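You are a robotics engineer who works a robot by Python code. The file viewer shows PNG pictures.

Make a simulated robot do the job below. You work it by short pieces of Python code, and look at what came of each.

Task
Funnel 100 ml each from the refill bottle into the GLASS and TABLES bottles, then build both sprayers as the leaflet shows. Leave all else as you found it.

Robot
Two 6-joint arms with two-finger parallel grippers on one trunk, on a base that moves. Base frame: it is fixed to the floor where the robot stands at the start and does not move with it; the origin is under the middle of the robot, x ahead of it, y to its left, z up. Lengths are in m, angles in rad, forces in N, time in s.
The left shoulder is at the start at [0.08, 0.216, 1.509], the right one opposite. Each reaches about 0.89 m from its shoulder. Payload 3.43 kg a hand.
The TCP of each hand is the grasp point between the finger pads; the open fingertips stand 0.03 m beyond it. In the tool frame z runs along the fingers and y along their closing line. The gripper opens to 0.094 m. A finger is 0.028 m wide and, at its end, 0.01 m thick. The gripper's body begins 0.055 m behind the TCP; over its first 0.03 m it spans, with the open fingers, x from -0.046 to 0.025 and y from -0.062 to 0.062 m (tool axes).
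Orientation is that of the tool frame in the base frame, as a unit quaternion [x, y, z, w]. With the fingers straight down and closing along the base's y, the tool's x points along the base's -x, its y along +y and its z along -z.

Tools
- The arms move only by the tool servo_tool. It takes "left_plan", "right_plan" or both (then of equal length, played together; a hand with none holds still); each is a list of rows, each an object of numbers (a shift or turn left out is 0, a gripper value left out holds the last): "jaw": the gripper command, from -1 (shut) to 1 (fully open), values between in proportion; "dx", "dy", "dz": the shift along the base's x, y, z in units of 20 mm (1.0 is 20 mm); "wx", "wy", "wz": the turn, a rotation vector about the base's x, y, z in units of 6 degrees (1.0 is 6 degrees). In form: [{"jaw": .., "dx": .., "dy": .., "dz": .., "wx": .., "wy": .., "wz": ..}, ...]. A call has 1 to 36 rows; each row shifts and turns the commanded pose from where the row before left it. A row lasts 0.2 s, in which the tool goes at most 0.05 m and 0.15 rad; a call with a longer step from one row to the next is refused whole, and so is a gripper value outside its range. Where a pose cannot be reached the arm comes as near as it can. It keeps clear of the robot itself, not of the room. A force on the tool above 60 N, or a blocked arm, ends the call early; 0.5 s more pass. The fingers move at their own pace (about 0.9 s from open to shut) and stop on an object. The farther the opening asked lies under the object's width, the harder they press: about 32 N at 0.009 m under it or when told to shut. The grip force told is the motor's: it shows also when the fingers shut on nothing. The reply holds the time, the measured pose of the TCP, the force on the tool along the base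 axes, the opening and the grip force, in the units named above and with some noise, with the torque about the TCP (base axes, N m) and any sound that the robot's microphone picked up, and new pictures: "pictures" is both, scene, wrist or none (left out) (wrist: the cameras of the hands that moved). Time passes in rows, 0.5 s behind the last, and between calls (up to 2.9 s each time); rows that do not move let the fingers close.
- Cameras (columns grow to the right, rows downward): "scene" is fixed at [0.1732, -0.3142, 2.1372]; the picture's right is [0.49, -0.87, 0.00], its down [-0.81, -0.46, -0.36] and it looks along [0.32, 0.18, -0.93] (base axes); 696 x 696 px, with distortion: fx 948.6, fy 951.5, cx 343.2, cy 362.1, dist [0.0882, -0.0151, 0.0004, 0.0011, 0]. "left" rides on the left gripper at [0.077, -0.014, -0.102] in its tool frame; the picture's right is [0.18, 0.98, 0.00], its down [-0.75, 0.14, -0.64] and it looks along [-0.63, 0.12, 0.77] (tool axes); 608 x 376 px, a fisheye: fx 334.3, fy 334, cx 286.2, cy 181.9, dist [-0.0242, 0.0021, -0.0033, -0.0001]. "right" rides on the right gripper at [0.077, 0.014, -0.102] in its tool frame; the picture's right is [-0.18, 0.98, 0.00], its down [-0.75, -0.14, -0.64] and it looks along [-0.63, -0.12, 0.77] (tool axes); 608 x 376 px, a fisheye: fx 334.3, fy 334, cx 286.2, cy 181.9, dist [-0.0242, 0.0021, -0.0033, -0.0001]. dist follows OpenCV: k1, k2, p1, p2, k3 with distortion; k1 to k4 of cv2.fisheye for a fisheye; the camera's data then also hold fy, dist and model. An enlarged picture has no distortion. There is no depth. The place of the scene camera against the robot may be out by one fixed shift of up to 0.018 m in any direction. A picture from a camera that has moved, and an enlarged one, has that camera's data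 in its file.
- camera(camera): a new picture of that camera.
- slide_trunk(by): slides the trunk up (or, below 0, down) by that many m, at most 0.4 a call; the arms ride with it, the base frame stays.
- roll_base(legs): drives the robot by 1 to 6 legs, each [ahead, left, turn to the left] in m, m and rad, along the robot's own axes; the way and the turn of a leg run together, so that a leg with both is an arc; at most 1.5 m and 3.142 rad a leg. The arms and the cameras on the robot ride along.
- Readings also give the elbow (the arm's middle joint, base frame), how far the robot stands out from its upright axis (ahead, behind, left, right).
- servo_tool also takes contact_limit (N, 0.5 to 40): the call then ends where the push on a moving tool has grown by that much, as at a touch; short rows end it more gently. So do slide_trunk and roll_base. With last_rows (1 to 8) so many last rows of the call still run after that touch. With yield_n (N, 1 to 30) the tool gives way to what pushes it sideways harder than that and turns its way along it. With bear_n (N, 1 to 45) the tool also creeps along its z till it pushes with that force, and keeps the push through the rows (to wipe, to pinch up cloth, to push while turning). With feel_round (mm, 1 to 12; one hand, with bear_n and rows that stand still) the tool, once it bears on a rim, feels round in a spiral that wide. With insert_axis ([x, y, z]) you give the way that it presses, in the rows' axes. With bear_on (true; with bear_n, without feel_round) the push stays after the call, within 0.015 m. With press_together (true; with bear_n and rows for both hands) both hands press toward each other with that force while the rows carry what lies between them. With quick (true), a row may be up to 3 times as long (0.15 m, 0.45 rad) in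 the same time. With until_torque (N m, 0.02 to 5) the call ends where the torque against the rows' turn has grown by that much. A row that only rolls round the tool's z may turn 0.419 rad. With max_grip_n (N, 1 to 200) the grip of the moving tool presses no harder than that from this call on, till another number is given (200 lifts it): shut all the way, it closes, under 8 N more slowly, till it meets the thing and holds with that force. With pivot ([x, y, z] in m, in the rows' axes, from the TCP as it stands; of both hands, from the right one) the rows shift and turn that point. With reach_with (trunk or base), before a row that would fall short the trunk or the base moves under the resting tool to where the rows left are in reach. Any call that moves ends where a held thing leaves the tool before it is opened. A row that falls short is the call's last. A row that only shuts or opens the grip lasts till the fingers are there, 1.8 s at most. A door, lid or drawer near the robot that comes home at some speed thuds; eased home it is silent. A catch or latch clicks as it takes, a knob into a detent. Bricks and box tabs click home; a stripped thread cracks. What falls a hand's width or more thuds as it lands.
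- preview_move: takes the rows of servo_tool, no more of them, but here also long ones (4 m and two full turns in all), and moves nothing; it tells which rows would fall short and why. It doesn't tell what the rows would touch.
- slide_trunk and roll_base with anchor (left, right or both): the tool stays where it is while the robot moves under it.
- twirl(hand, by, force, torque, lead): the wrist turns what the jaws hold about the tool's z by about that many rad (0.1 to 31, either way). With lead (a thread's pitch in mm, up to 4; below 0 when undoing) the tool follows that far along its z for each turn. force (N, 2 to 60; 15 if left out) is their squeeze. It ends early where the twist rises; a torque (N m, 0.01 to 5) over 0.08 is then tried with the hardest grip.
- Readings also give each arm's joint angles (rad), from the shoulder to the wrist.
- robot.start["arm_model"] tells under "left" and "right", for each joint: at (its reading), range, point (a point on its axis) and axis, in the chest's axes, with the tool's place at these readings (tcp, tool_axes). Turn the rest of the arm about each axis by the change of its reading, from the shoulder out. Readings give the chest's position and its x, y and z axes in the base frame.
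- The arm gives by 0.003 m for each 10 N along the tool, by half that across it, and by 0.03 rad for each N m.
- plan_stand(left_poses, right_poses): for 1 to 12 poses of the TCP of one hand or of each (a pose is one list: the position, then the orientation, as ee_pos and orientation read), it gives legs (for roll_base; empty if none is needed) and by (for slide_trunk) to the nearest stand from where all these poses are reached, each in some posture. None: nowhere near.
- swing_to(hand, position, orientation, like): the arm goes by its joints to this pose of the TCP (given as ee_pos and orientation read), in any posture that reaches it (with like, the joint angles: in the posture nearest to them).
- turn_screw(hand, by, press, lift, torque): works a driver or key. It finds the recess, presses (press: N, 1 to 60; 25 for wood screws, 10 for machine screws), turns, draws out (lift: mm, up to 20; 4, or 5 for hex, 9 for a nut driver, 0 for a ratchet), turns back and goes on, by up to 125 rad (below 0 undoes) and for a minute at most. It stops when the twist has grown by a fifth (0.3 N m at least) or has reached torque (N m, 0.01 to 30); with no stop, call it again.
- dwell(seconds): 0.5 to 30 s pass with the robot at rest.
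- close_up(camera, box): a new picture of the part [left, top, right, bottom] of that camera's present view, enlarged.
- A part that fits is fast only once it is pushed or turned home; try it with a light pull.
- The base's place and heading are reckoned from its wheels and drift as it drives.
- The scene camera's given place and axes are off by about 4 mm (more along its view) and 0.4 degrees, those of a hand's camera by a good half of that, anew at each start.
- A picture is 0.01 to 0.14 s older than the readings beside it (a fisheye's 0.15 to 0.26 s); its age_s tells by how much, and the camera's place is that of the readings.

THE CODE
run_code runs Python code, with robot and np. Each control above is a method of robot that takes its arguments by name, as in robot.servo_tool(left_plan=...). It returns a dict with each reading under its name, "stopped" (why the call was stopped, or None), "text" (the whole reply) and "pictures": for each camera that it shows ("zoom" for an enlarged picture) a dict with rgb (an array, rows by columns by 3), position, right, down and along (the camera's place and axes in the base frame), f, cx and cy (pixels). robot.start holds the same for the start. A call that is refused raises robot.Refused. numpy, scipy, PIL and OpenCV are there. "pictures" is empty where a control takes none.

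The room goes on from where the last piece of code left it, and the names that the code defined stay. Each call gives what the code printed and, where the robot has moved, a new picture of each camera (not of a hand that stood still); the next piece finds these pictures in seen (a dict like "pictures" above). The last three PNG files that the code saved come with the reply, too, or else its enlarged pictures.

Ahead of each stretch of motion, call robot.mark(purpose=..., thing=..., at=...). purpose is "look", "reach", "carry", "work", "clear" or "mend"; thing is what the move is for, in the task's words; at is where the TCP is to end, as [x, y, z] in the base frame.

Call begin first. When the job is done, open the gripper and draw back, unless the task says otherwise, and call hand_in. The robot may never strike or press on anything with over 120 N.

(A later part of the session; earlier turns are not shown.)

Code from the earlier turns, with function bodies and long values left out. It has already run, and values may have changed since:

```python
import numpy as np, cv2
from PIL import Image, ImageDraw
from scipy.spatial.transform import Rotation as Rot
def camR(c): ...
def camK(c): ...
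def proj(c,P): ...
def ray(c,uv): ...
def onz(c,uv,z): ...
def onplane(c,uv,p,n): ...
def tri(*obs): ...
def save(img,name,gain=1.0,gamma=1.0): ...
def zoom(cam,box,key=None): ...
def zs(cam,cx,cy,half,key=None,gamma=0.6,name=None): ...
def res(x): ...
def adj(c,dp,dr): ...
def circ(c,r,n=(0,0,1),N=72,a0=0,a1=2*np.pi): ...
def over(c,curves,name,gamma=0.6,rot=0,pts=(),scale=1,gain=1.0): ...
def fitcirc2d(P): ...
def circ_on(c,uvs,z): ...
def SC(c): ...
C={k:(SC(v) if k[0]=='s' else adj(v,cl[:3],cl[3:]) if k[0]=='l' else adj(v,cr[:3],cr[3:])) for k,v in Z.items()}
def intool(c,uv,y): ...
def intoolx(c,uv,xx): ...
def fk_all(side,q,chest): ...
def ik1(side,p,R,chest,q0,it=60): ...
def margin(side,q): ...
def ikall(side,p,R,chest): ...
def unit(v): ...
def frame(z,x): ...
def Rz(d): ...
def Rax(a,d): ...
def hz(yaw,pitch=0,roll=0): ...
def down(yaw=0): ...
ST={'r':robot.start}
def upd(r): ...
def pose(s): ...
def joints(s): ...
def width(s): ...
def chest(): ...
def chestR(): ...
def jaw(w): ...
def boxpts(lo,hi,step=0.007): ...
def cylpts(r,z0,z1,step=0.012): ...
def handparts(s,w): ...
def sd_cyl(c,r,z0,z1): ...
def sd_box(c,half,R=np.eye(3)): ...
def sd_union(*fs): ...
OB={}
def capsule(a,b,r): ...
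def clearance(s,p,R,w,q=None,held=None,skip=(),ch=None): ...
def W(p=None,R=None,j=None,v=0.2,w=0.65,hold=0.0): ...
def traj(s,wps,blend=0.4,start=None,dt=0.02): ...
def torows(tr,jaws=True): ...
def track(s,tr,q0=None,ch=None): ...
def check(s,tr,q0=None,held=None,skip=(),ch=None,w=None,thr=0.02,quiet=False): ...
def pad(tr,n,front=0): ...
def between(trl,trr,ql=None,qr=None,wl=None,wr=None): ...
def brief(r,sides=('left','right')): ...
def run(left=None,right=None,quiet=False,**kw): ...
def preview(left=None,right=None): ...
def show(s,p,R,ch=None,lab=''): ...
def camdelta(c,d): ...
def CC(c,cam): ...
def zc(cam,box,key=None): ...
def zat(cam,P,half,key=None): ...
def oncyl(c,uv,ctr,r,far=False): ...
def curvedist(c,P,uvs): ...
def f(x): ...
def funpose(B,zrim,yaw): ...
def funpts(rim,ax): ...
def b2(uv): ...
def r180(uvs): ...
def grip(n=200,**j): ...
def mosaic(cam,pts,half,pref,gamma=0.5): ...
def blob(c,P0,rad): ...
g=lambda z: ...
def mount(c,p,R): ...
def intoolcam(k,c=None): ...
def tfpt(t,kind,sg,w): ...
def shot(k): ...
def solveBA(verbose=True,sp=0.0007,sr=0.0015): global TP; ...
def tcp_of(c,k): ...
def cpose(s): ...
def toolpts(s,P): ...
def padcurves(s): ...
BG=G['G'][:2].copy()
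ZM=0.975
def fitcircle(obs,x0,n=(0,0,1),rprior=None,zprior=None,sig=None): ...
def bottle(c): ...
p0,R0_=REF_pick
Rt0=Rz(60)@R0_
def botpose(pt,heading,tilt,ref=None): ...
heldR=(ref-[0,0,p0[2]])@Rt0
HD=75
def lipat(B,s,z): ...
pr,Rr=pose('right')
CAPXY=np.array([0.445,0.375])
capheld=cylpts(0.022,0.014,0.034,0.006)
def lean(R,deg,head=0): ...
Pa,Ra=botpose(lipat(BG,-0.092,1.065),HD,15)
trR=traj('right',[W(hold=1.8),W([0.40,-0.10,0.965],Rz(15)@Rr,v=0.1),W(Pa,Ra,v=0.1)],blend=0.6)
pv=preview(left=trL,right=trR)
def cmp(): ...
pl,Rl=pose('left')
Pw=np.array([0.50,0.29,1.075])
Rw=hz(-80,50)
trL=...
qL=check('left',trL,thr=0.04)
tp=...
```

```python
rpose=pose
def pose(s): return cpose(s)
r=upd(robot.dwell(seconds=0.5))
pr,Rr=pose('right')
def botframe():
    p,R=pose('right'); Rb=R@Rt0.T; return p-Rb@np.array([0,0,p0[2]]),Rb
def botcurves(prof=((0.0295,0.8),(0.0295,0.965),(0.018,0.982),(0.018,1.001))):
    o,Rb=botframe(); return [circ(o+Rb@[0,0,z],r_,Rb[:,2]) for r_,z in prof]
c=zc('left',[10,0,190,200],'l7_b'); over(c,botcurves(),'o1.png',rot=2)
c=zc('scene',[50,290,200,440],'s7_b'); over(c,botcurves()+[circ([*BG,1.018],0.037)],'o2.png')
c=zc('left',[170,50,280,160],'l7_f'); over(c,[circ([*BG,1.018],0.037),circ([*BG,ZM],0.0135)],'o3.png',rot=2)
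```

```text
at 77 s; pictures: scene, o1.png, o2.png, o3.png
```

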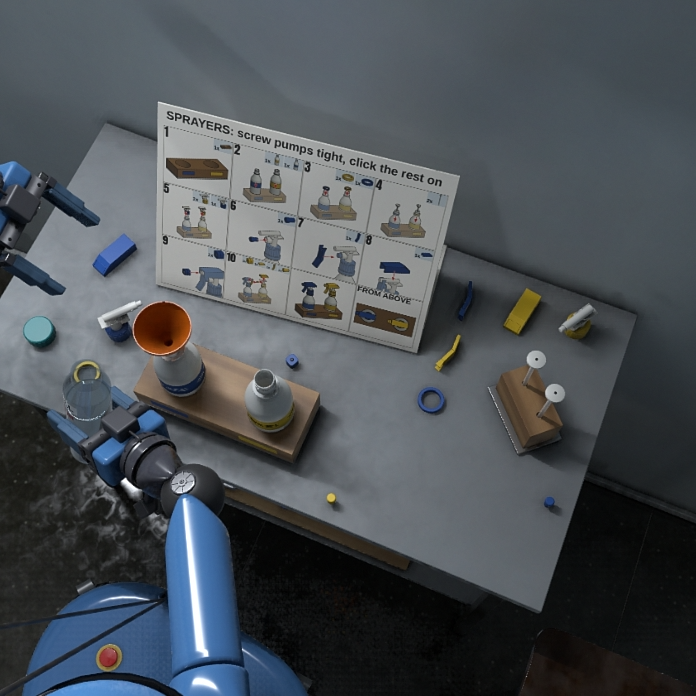

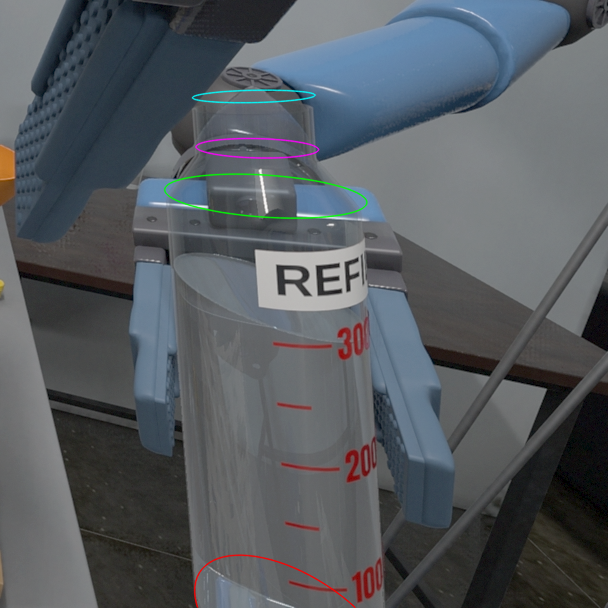

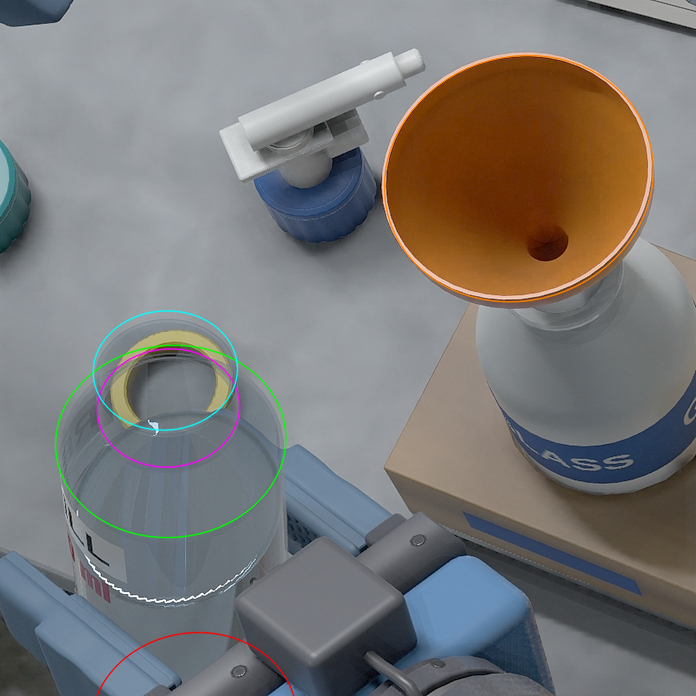

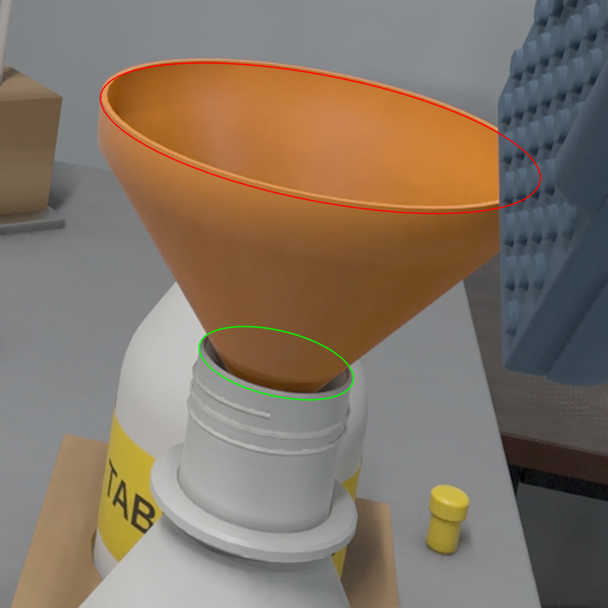

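```python
def inbot(c,fr=None):
    o,Rb=botframe() if fr is None else fr; c2=dict(c); c2['position']=Rb.T@(np.array(c['position'])-o)
    for k in('right','down','along'): c2[k]=Rb.T@np.array(c[k])
    return c2
o,Rb=botframe(); cb=inbot(C['l7_b'],(o,Rb)); O2=np.zeros(2)
for n,uv in [(300,(302,345)),(250,(294,406)),(200,(310,467)),(150,(302,526)),(100,(316,586))]:
    print(n,oncyl(cb,r180([uv])[0],O2,0.0295))
for uv in [(190,290),(215,307),(270,329),(330,340),(360,340)]:
    q=oncyl(cb,r180([uv])[0],O2,0.0282); print('level',q,(o+Rb@q)[2])
c=zc('left',[40,110,130,200],'l7_m'); over(c,botcurves(((0.0295,0.962),(0.0175,0.981),(0.0175,1.000))),'o1.png',rot=2,gamma=0.5)
c=zc('scene',[58,350,118,410],'s7_m'); over(c,botcurves(((0.0175,1.000),)),'o2.png',gamma=0.8)
```

```text
300 [-0.0078  0.0284  0.9234]
250 [-0.0047  0.0291  0.9028]
200 [-0.0078  0.0284  0.8829]
150 [-0.0047  0.0291  0.8624]
100 [-0.0073  0.0286  0.8427]
level [0.0225 0.017  0.932 ] 0.998751888398393
level [0.0151 0.0238 0.9299] 0.9986679502904363
level [0.0002 0.0282 0.927 ] 0.9996964109564876
level [-0.0154  0.0236  0.9243] 1.0010995527083715
level [-0.0239  0.015   0.9218] 1.0009429659006424
at 77 s; pictures: o1.png, o2.png
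```

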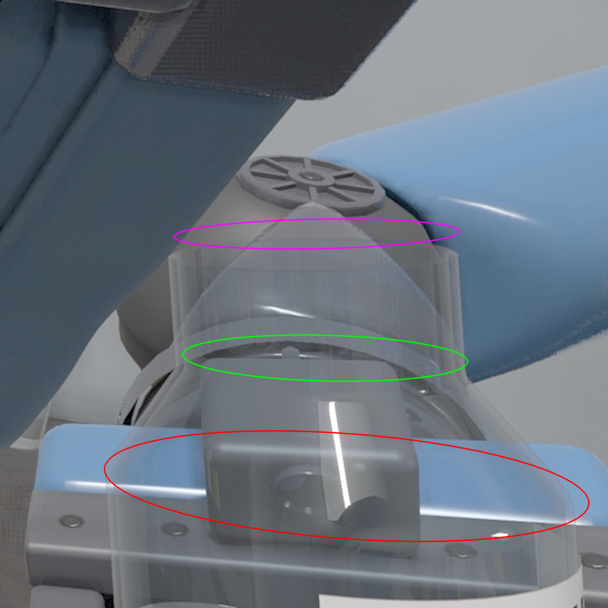

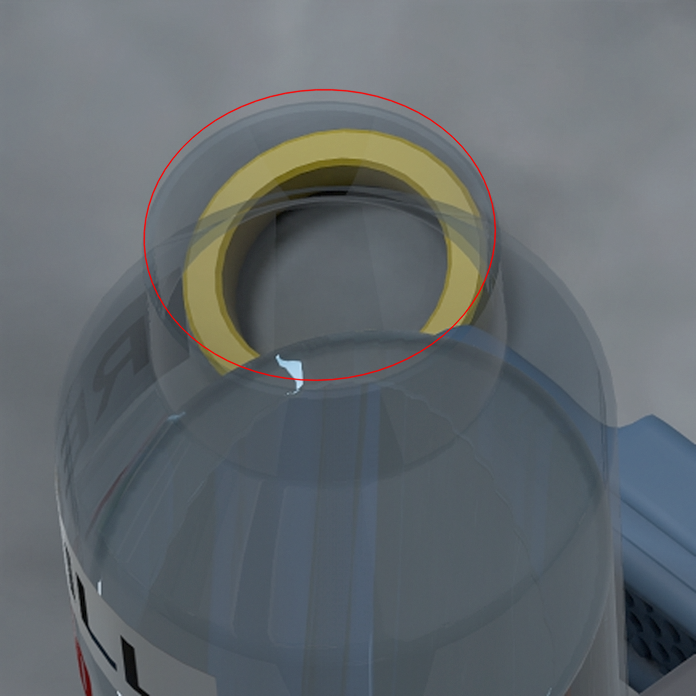

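```python
def rin(z): return np.interp(z,[0.8022,0.960,0.978,0.997],[0.0281,0.0281,0.0165,0.0165])
_z=np.arange(0.8022+0.00025,0.997,0.0005); _r=rin(_z)
def vol(up,h):
    "ml under the plane up.X=h (bottle frame)"
    s=np.hypot(up[0],up[1]); d=np.clip((h-up[2]*_z)/max(s,1e-9)/_r,-1,1)
    return float((_r**2*(np.pi-np.arccos(d)+d*np.sqrt(1-d*d))).sum()*0.0005*1e6)
def keep(tilt,head=0):
    t=np.radians(tilt); up=np.array([-np.sin(t),0,np.cos(t)]); return vol(up,up@[0.0165,0,0.997]+head)
print([(t,round(keep(t))) for t in range(66,94,2)]); print([(t,round(keep(t,0.002))) for t in range(66,94,2)])
LIP=np.array([0.0175,0,0.997])
ref=np.vstack([cylpts(0.030,0.8,0.961,0.008),cylpts(0.0245,0.969,0.97,0.006),cylpts(0.018,0.978,0.997,0.006)]); heldR=(ref-[0,0,p0[2]])@Rt0
OB['funnel']=sd_union(sd_cyl(BG,0.038,1.005,1.02),sd_cyl(BG,0.026,0.99,1.02))
tp=traj('right',[W(*botpose(lipat(BG,-0.045,1.066),HD,45),w=0.35),W(*botpose(lipat(BG,-0.010,1.050),HD,68),w=0.25)],blend=0.8)
check('right',tp,held=heldR,w=0.061,thr=0.03)
t2=traj('right',[W(*botpose(lipat(BG,-0.008,1.044),HD,75),w=0.05),W(*botpose(lipat(BG,-0.008,1.041),HD,84),w=0.05)],start=tp[-1][:2]); check('right',t2,q0=track('right',tp)[0][-1],held=heldR,w=0.061,thr=0.03)
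robot.mark(purpose='work',thing='refill bottle over the GLASS bottle',at=[float(v) for v in tp[-1][0]])
r=run(right=tp); r=upd(robot.dwell(seconds=1.5)); brief(r,('right',))
c=zc('left',[20,20,280,200],'l8'); over(c,botcurves(((0.0295,0.8),(0.0295,0.96),(0.0175,0.978),(0.0175,0.997))),'o1.png',rot=2)
```

```text
[(66, 371), (68, 362), (70, 350), (72, 337), (74, 320), (76, 298), (78, 269), (80, 235), (82, 199), (84, 163), (86, 127), (88, 92), (90, 61), (92, 34)]
[(66, 379), (68, 371), (70, 361), (72, 348), (74, 333), (76, 313), (78, 287), (80, 254), (82, 219), (84, 182), (86, 145), (88, 110), (90, 77), (92, 48)]
right rows 20 ikerr 0.0000@19 margin 0.94 max dq 0.07 q_end [-0.53  0.03  0.    1.36  1.54 -1.06 -0.51]
   near: [('held', 'funnel', np.float64(5.0), 20), ('body', 'funnel', np.float64(14.1), 20)]
right rows 30 ikerr 0.0000@28 margin 0.90 max dq 0.01 q_end [-0.52  0.03  0.    1.36  1.62 -1.11 -0.28]
   near: [('held', 'funnel', np.float64(3.1), 13), ('body', 'funnel', np.float64(14.1), 0)]
right p [0.375  0.1641 1.0272] F [0.5, -0.1, -2.9] T [0.01, -0.02, 0.01] w 0.0613 g 31.5 q [-0.53  0.02  0.    1.36  1.54 -1.06 -0.52]
t 81.1 stopped: None | right joints allow a turn about the tool's z of: [3.491, -2.443] | chest [-0.0007, -0.0, 1.5085]
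   right err mm [-2.3 -0.2 -0.1] deg [-0.16 -0.1  -0.06]
right p [0.375  0.1642 1.0272] F [-0.2, 0.2, -3.2] T [0.0, -0.1, -0.02] w 0.0613 g 31.7 q [-0.53  0.02  0.    1.36  1.54 -1.06 -0.52]
t 82.8 stopped: None |  | chest [-0.0006, 0.0001, 1.5085]
at 83 s; pictures: scene, right, o1.png
```

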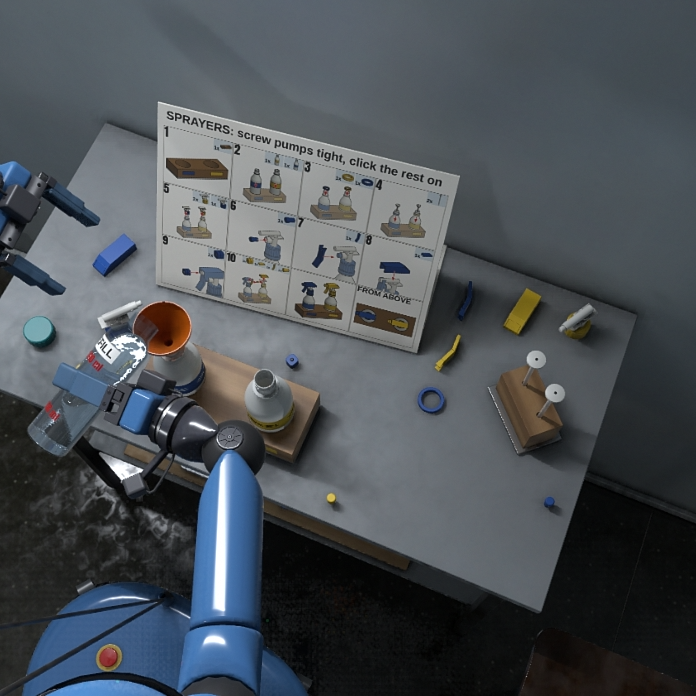

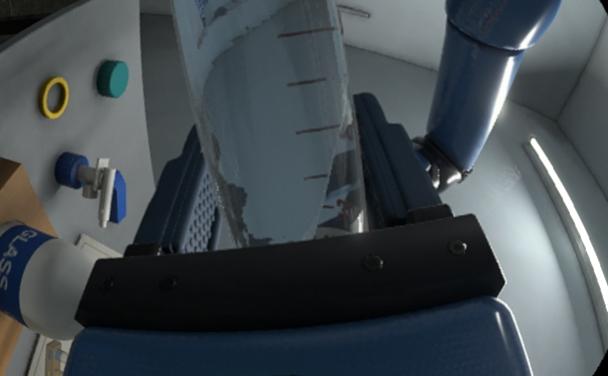

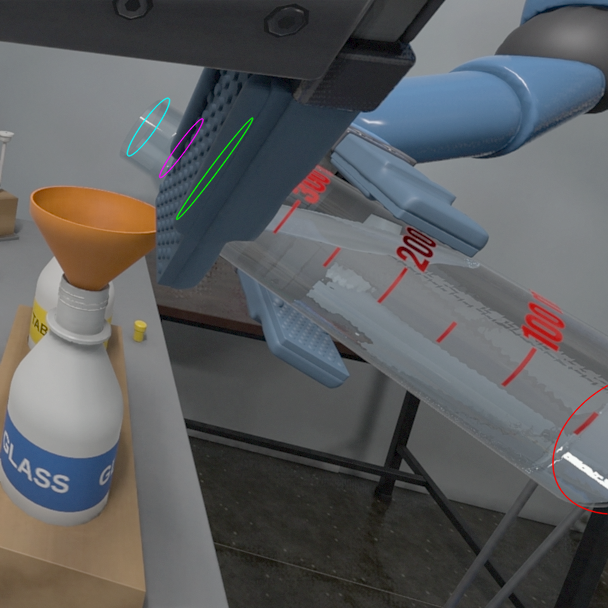

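```python
from scipy.optimize import brentq
def surf(V,fr=None):
    o,Rb=botframe() if fr is None else fr; up=Rb[2]; h=brentq(lambda h:vol(up,h)-V,-1.2,1.2)
    s=np.hypot(up[0],up[1]); e=np.array([up[0],up[1],0])/s; f=np.cross([0,0,1.],e)
    d=(h-up[2]*_z)/s; m=np.abs(d)<_r; y=np.sqrt(_r[m]**2-d[m]**2); base=np.outer(d[m],e)+np.outer(_z[m],[0,0,1.])
    P=np.vstack([base+np.outer(y,f),(base-np.outer(y,f))[::-1]]); P=np.vstack([P,P[:1]]); return o+P@Rb.T
def tilt(): return np.degrees(np.arccos(botframe()[1][2,2]))
def volpts(c,uvs,far=False):
    o,Rb=botframe(); cb=inbot(c,(o,Rb)); return [round(vol(Rb[2],Rb[2]@oncyl(cb,uv,O2,0.0281,far)),1) for uv in uvs]
print(tilt())
c=zc('left',[10,10,150,150],'l8b'); over(c,[surf(312)],'o1.png',rot=2,gamma=0.7); save(np.rot90(c['rgb'],2),'o2.png',gamma=0.7)
c=zc('right',[170,0,410,250],'r8'); over(c,[surf(312)],'o3.png',gamma=0.6)
```

```text
67.84128372539227
at 83 s; pictures: o1.png, o2.png, o3.png
```

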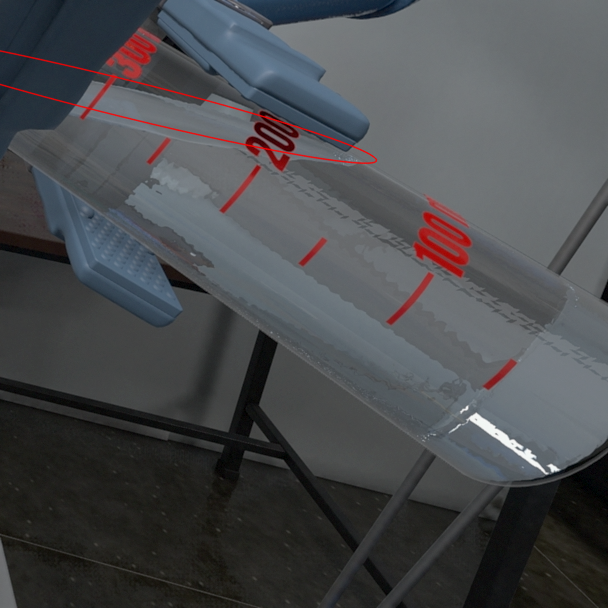

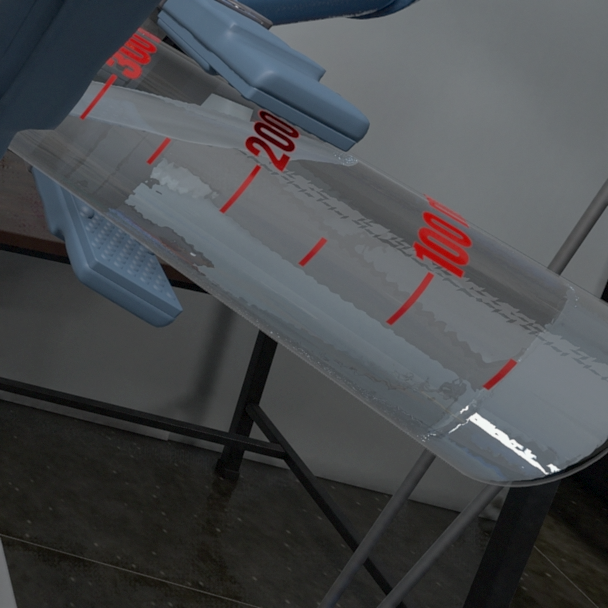

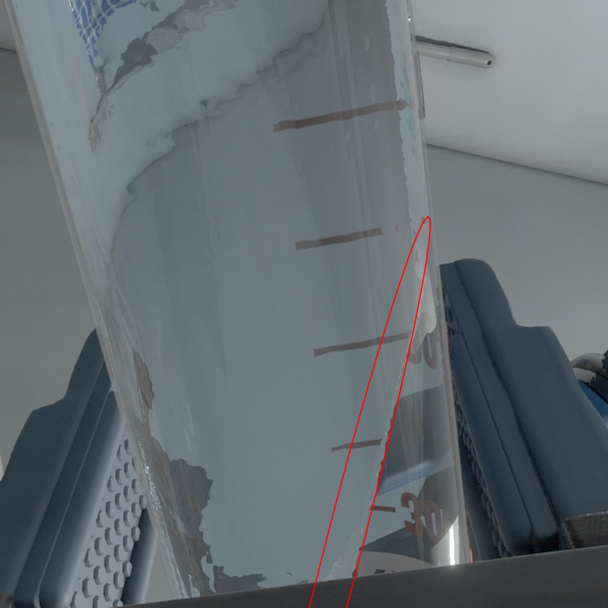

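```python
print(volpts(C['r8'],[(400,390),(385,450),(372,510),(354,570)]))
def lipz(t): return float(np.interp(t,[68,75,82,90],[1.050,1.0465,1.043,1.040]))
def tiltto(B,t,rate,s=-0.008,**kw):
    tr=traj('right',[W(*botpose(lipat(B,s,lipz(t)),HD,t),w=np.radians(rate),v=0.05)],blend=0.2)
    return run(right=tr,quiet=True,**kw)
def gauge(Vs,tag='g'):
    c=zc('right',[170,0,410,250],'r_'+tag); over(c,[surf(V) for V in Vs],'o3.png',gamma=0.6)
    c=zc('left',[10,10,270,170],'l_'+tag); over(c,[surf(V) for V in Vs[:1]],'o1.png',rot=2,gamma=0.7)
    o,Rb=botframe(); c=zat('scene',o+Rb@LIP,45,'s_'+tag); save(c['rgb'],'o2.png',gamma=0.7)
    print('tilt',round(tilt(),2),'keep',round(keep(tilt())),'lip',o+Rb@LIP)
robot.mark(purpose='work',thing='100 ml into the GLASS bottle',at=[float(v) for v in botpose(lipat(BG,-0.008,1.044),HD,81)[0]])
tr=traj('right',[W(*botpose(lipat(BG,-0.008,lipz(74)),HD,74),w=np.radians(5),v=0.05),W(*botpose(lipat(BG,-0.008,lipz(77)),HD,77),w=np.radians(2),v=0.05)],blend=0.3)
r=run(right=tr); gauge([312,290])
```

```text
[312.1, 311.2, 312.7, 310.3]
right p [0.3756 0.1648 1.0372] F [-0.8, -0.3, -2.8] T [0.01, -0.06, 0.0] w 0.0613 g 31.6 q [-0.52  0.03  0.    1.35  1.59 -1.09 -0.39]
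t 86.4 stopped: None | right joints allow a turn about the tool's z of: [3.316, -2.618] | chest [-0.0005, 0.0001, 1.5085]
   right err mm [-0.4 -0.2 -0.4] deg [ 0.04 -0.07 -0.16]
tilt 76.95 keep 285 lip [0.4756 0.1385 1.0452]
at 89 s; pictures: scene, right, o3.png, o1.png, o2.png
```

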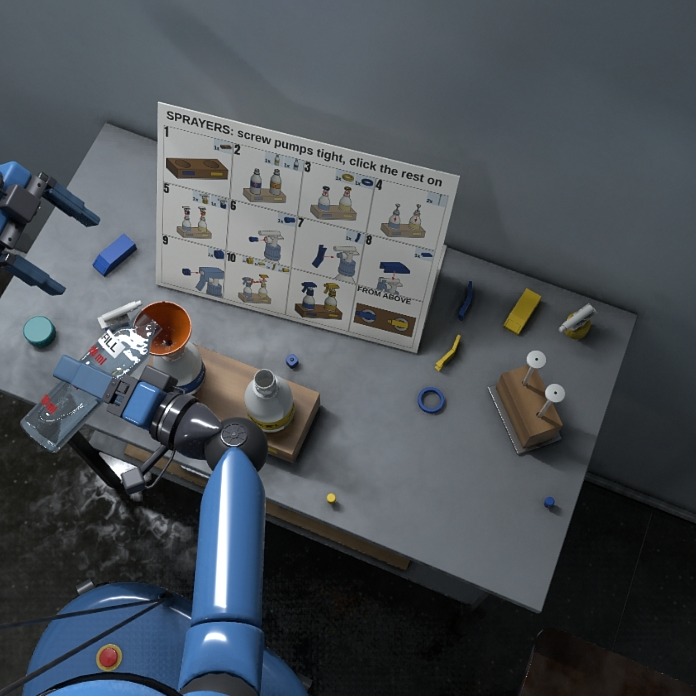

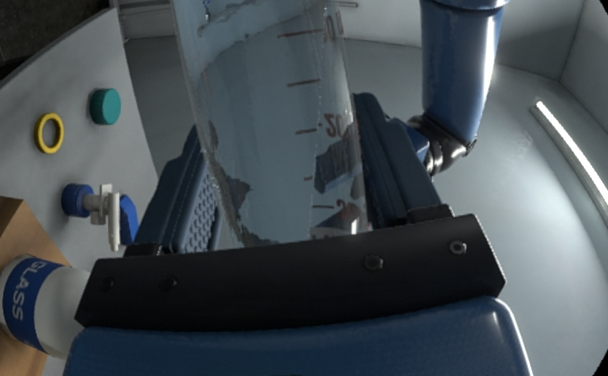

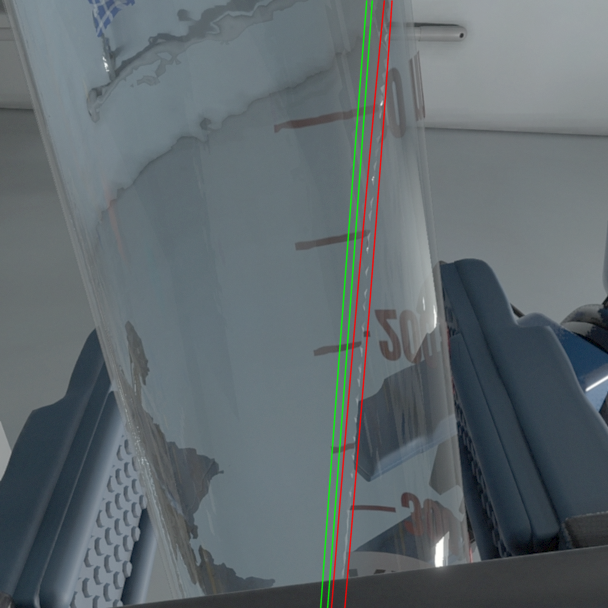

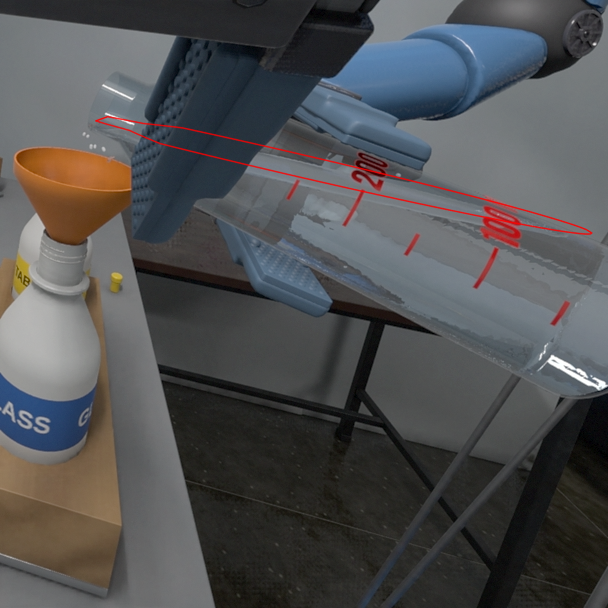

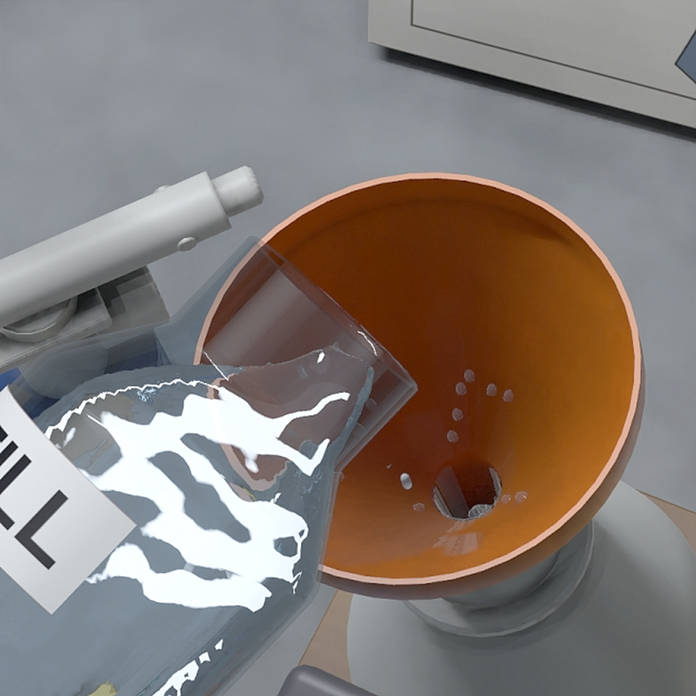

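```python
print('before',volpts(C['r_g'],[(383,100),(373,200),(366,310),(354,470),(347,560)]))
gauge([300,280],'g2'); print(ST['r']['time'])
```

```text
before [310.0, 307.1, 308.8, 309.7, 310.2]
tilt 76.95 keep 285 lip [0.4756 0.1385 1.0452]
86.4
at 95 s; pictures: o3.png, o1.png, o2.png
```

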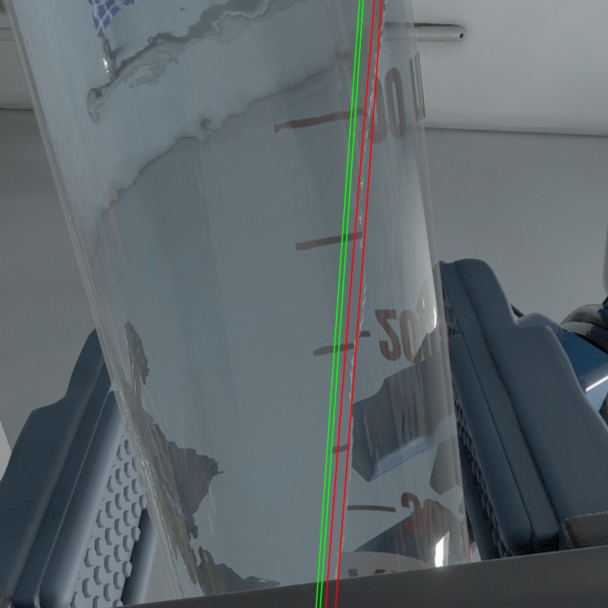

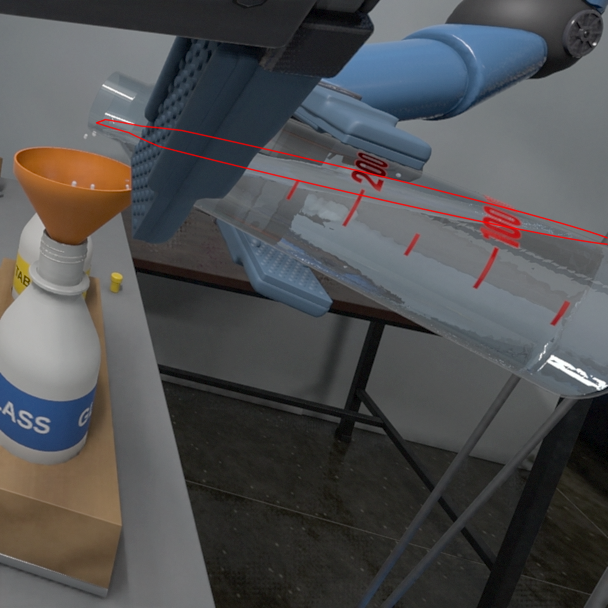

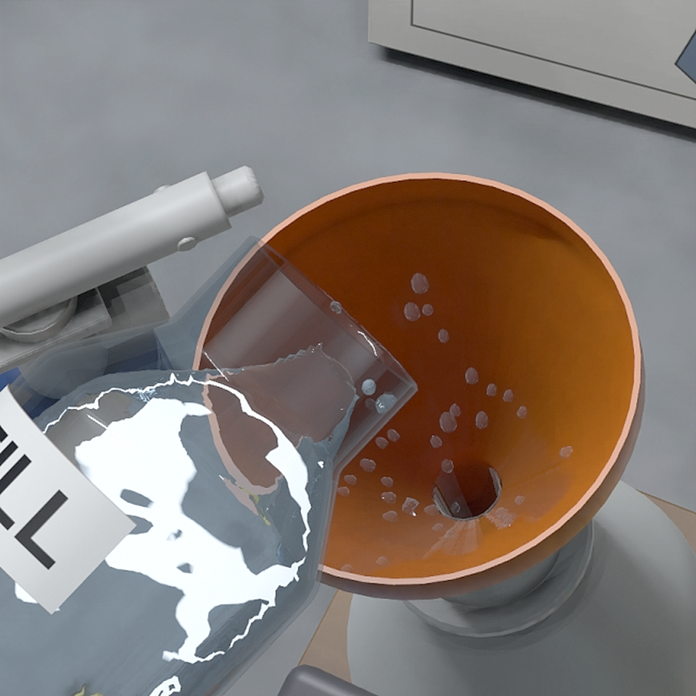

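```python
def lipz(t): return float(np.interp(t,[68,75,81,90],[1.054,1.050,1.0465,1.042]))
tr=traj('right',[W(*botpose(lipat(BG,0.003,lipz(81)),HD,81),w=np.radians(4),v=0.05)],blend=0.3)
check('right',tr,held=heldR,w=0.061,thr=0.03)
r=run(right=tr,quiet=True)
FILM=[]
def film(n,dt=1.0):
    for i in range(n):
        if i: upd(robot.dwell(seconds=dt))
        FILM.append((ST['r']['time'],zc('right',[170,0,410,250]),botframe(),zc('left',[170,60,260,170])))
film(5,0.8)
def strip(F,Vs,name):
    ims=[];ims2=[]
    for t,c,fr,c2 in F:
        a=(np.clip(c['rgb']/255,0,1)**0.6*255).astype(np.uint8).copy(); o,Rb=fr; cb=inbot(c,fr)
        for row in (180,300,420,540):
            us=np.arange(150,440,2); vs=np.array([vol(Rb[2],Rb[2]@oncyl(cb,(u,row),O2,0.0281)) for u in us])
            for V in Vs:
                if vs[0]<V<vs[-1]:
                    u=int(round(np.interp(V,vs,us))); cv2.line(a,(u,row-(10 if V%50==0 else 4)),(u,row),(255,0,0),1)
                    if V%50==0: cv2.putText(a,str(V),(u-12,row-13),0,0.38,(255,255,0),1)
        cv2.putText(a,'%.1f'%t,(200,20),0,0.6,(255,255,255),1); ims.append(a[:,170:420])
        ims2.append(cv2.resize(np.rot90((np.clip(c2['rgb']/255,0,1)**0.7*255).astype(np.uint8),2),(400,400)))
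    Image.fromarray(np.hstack(ims)).save(name); Image.fromarray(np.hstack(ims2[:4])).save('o2.png')
strip(FILM,range(100,330,10),'o1.png'); print(tilt())
```

```text
right rows 7 ikerr 0.0000@3 margin 0.89 max dq 0.01 q_end [-0.5   0.05  0.    1.35  1.6  -1.12 -0.32]
   near: [('held', 'funnel', np.float64(5.5), 1), ('body', 'funnel', np.float64(11.9), 7)]
80.86446788829745
at 109 s; pictures: scene, right, o1.png, o2.png
```

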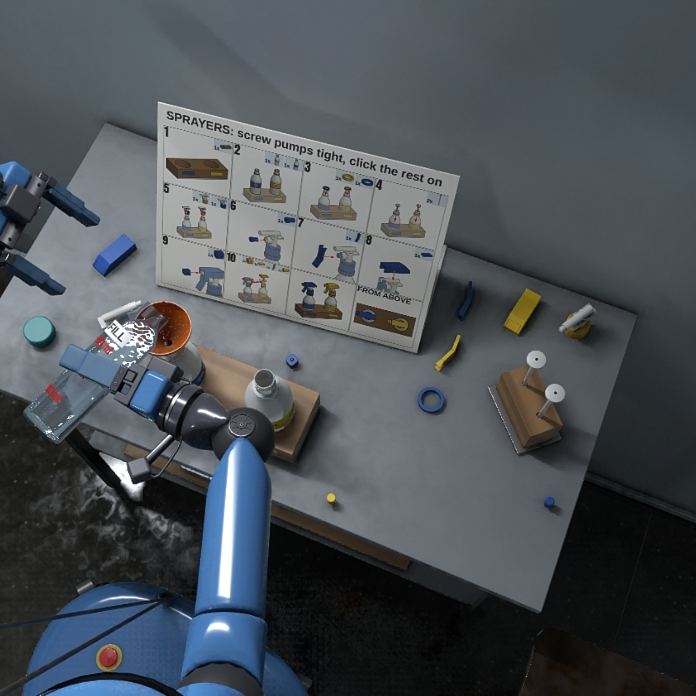

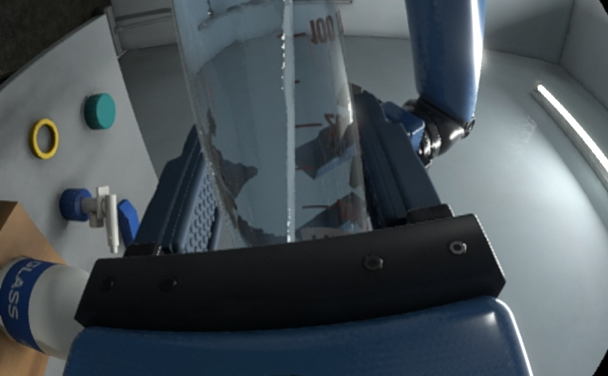

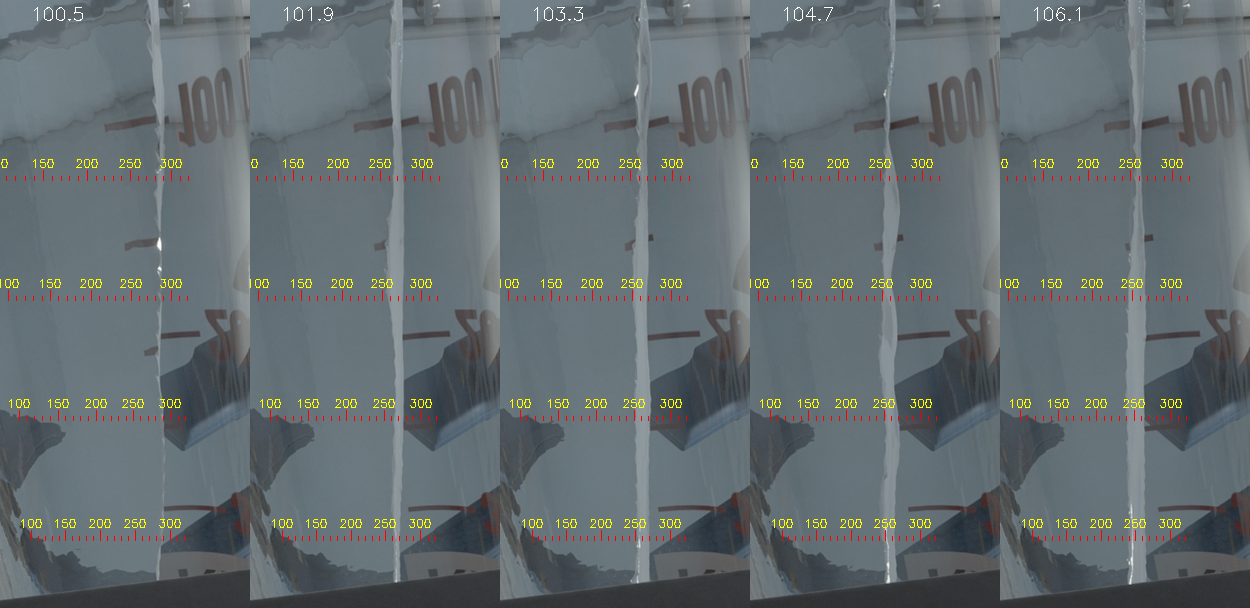

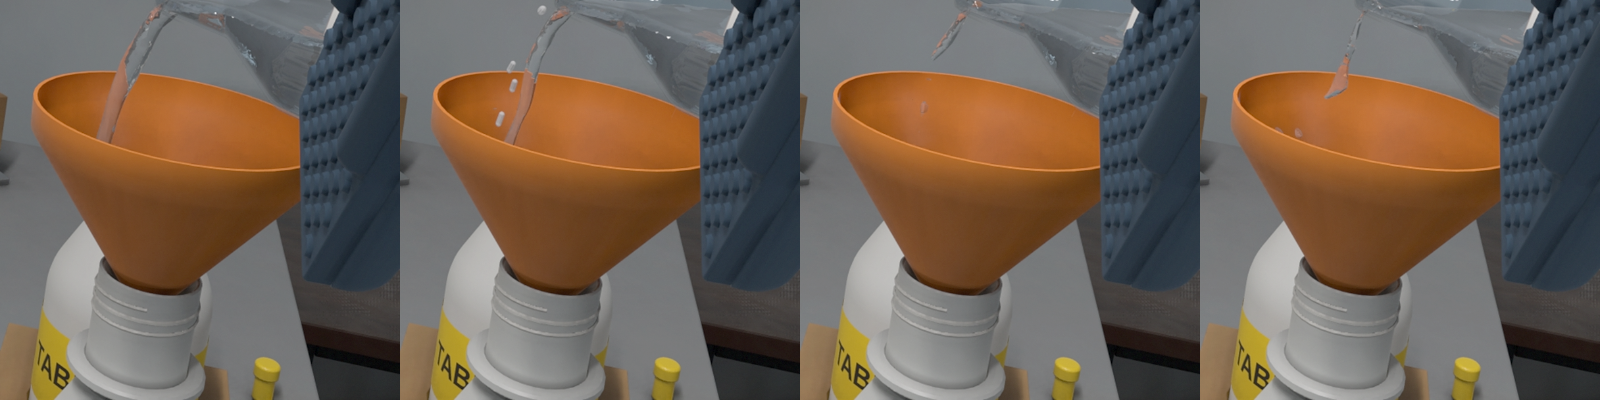

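```python
from scipy.ndimage import map_coordinates, gaussian_filter1d
def autolevel(c,fr,lo,hi):
    g=c['rgb'].astype(float).mean(2); Vs=np.arange(lo,hi,1.0); o,Rb=fr; up=Rb[2]; zz=np.linspace(0.868,0.912,60); prof=[]
    s=np.hypot(up[0],up[1]); e=np.array([up[0],up[1],0])/s; f=np.cross([0,0,1.],e); cam=Rb.T@(np.array(c['position'])-o)
    if f@cam<0: f=-f
    for V in Vs:
        h=brentq(lambda h:vol(up,h)-V,-1.2,1.2); d=np.clip((h-up[2]*zz)/s,-0.028,0.028)
        P=np.outer(d,e)+np.outer(np.sqrt(0.0281**2-d*d),f)+np.outer(zz,[0,0,1.]); uv=proj(c,o+P@Rb.T)
        prof.append(np.median(map_coordinates(g,[uv[:,1],uv[:,0]],order=1,mode='nearest')))
    d=gaussian_filter1d(np.array(prof),1.5,order=1); return float(Vs[d.argmax()]),round(float(d.max()),1)
print([autolevel(c,fr,200,300) for t,c,fr,_ in FILM])
V,qual=autolevel(zc('right',[170,0,410,250]),botframe(),200,300); print('now',V,qual)
assert 228<V<250
r=tiltto(BG,82.8,4,s=0.001); t0=ST['r']['time']; FILM=[]
while True:
    FILM.append((ST['r']['time'],zc('right',[170,0,410,250]),botframe(),zc('left',[170,60,260,170])))
    V,qual=autolevel(FILM[-1][1],FILM[-1][2],180,260); el=ST['r']['time']-t0; print(round(el,1),V,qual)
    if (V<=214 and el>1.5) or el>6.5: break
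    upd(robot.dwell(seconds=0.5))
tr=traj('right',[W(*botpose(lipat(BG,-0.002,1.056),HD,70),w=np.radians(15),v=0.05)],blend=0.2)
r=run(right=tr); r=upd(robot.dwell(seconds=2)); print(tilt())
FILM.append((ST['r']['time'],zc('right',[170,0,410,250]),botframe(),zc('left',[170,60,260,170])))
strip(FILM[-4:],range(100,330,10),'o1.png'); c=zat('scene',[0.47,0.137,0.95],70); save(c['rgb'],'o3.png',gamma=0.7)
```

```text
[(282.0, 0.2), (263.0, 6.4), (252.0, 7.0), (249.0, 6.0), (241.0, 6.2)]
now 237.0 6.0
0.0 239.0 5.0
1.2 216.0 4.3
2.4 205.0 4.4
right p [0.3833 0.1635 1.0353] F [0.4, 0.6, -2.1] T [-0.03, -0.08, 0.05] w 0.0613 g 31.8 q [-0.51  0.04  0.    1.37  1.53 -1.08 -0.46]
t 118.4 stopped: None | right joints allow a turn about the tool's z of: [3.491, -2.443] | chest [-0.0007, -0.0, 1.5085]
   right err mm [-0.   0.1 -0.6] deg [-0.17 -0.01 -0.07]
70.01328489953356
at 121 s; pictures: scene, right, o1.png, o2.png, o3.png
```

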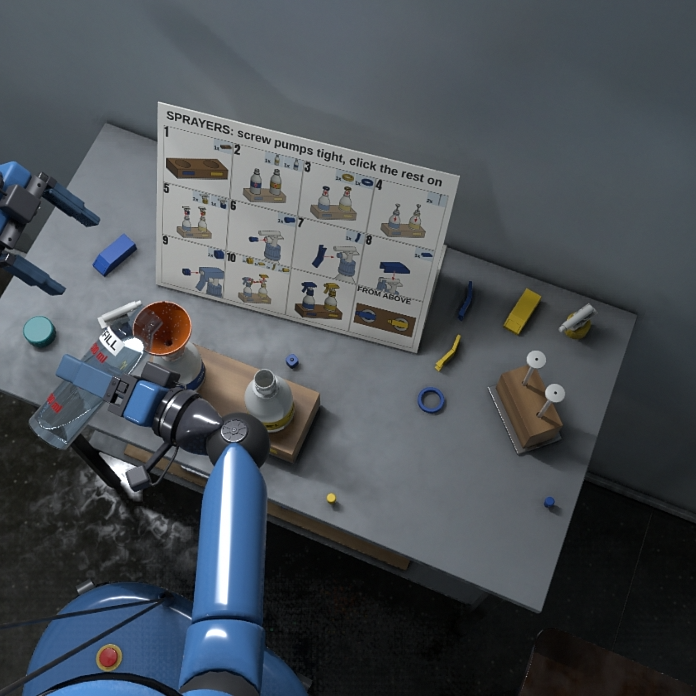

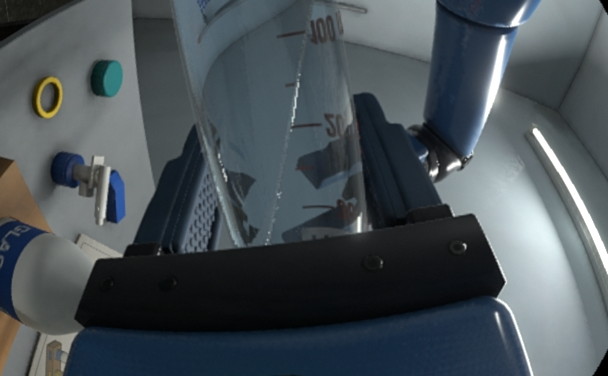

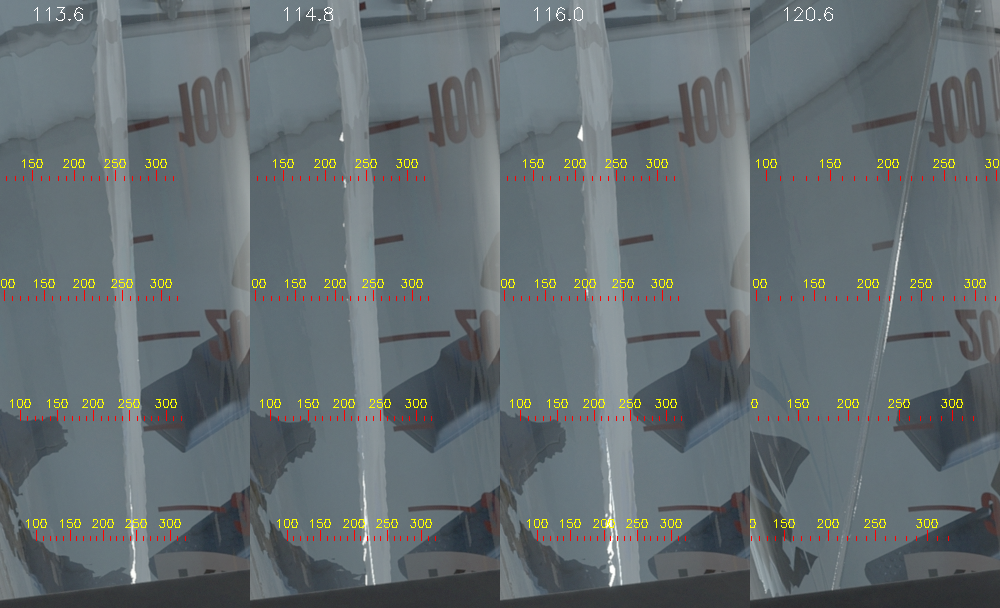

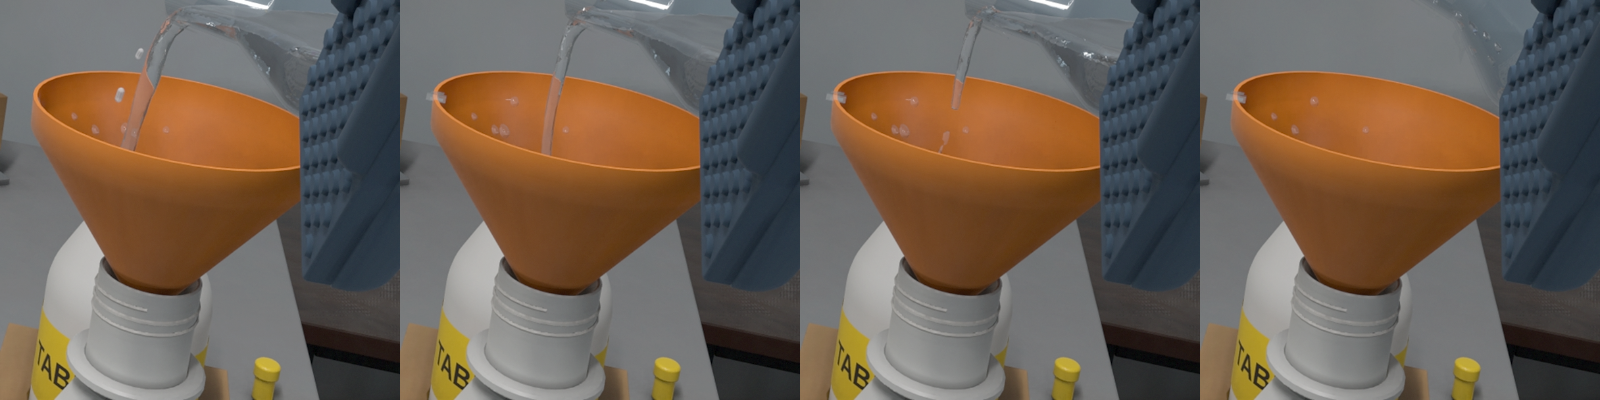

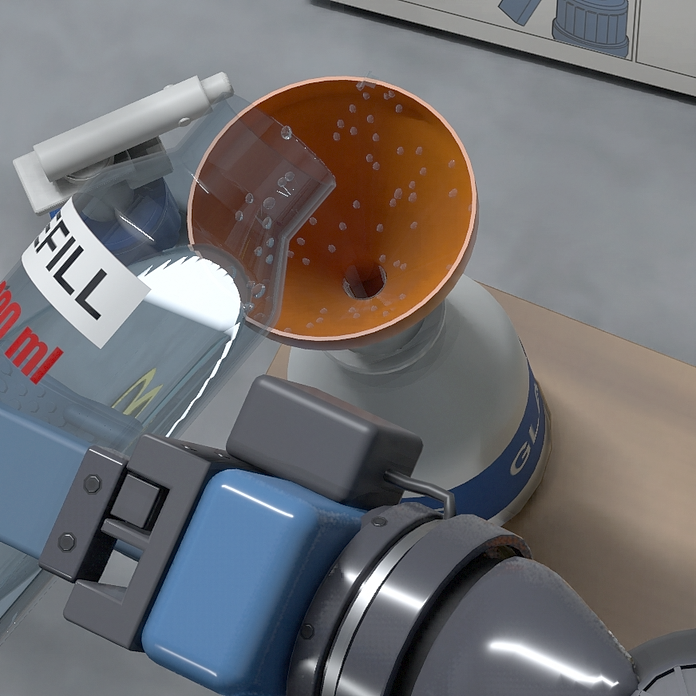

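```python
c=FILM[-1][1]; a=c['rgb'].astype(float).mean(2)
save(c['rgb'][100:590,200:400].repeat(2,0).repeat(2,1),'a.png',gamma=0.6)
tr=traj('right',[W(*botpose(lipat(BG,0.001,lipz(80)),HD,80),w=np.radians(10),v=0.05),W(*botpose(lipat(BG,0.001,lipz(83)),HD,83),w=np.radians(4),v=0.05)],blend=0.4)
robot.mark(purpose='work',thing='100 ml into the GLASS bottle',at=[float(v) for v in tr[-1][0]])
r=run(right=tr,quiet=True); FILM=[]
FILM.append((ST['r']['time'],zc('right',[170,0,410,250]),botframe(),zc('left',[170,60,260,170])))
print(tilt(),autolevel(FILM[-1][1],FILM[-1][2],170,260))
upd(robot.dwell(seconds=0.5))
FILM.append((ST['r']['time'],zc('right',[170,0,410,250]),botframe(),zc('left',[170,60,260,170])))
print(autolevel(FILM[-1][1],FILM[-1][2],170,260))
tr=traj('right',[W(*botpose(lipat(BG,-0.002,1.056),HD,70),w=np.radians(15),v=0.05)],blend=0.2)
r=run(right=tr); r=upd(robot.dwell(seconds=2.5)); print(tilt())
FILM.append((ST['r']['time'],zc('right',[170,0,410,250]),botframe(),zc('left',[170,60,260,170])))
strip(FILM[-4:],range(100,330,10),'o1.png'); save(FILM[-1][1]['rgb'][100:590,200:400].repeat(2,0).repeat(2,1),'b.png',gamma=0.6)
```

```text
82.85562126674276 (209.0, 4.9)
(204.0, 5.5)
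right p [0.3833 0.1625 1.0377] F [0.4, -0.3, -1.3] T [-0.07, -0.08, -0.01] w 0.0613 g 31.5 q [-0.51  0.04  0.    1.38  1.53 -1.09 -0.45]
t 125.7 stopped: None | right joints allow a turn about the tool's z of: [3.491, -2.443] | chest [-0.0008, -0.0, 1.5085]
   right err mm [-1.3  0.1  0.5] deg [-0.21  0.17 -0.06]
70.14554321252176
at 128 s; pictures: scene, o1.png, o2.png, b.png
```

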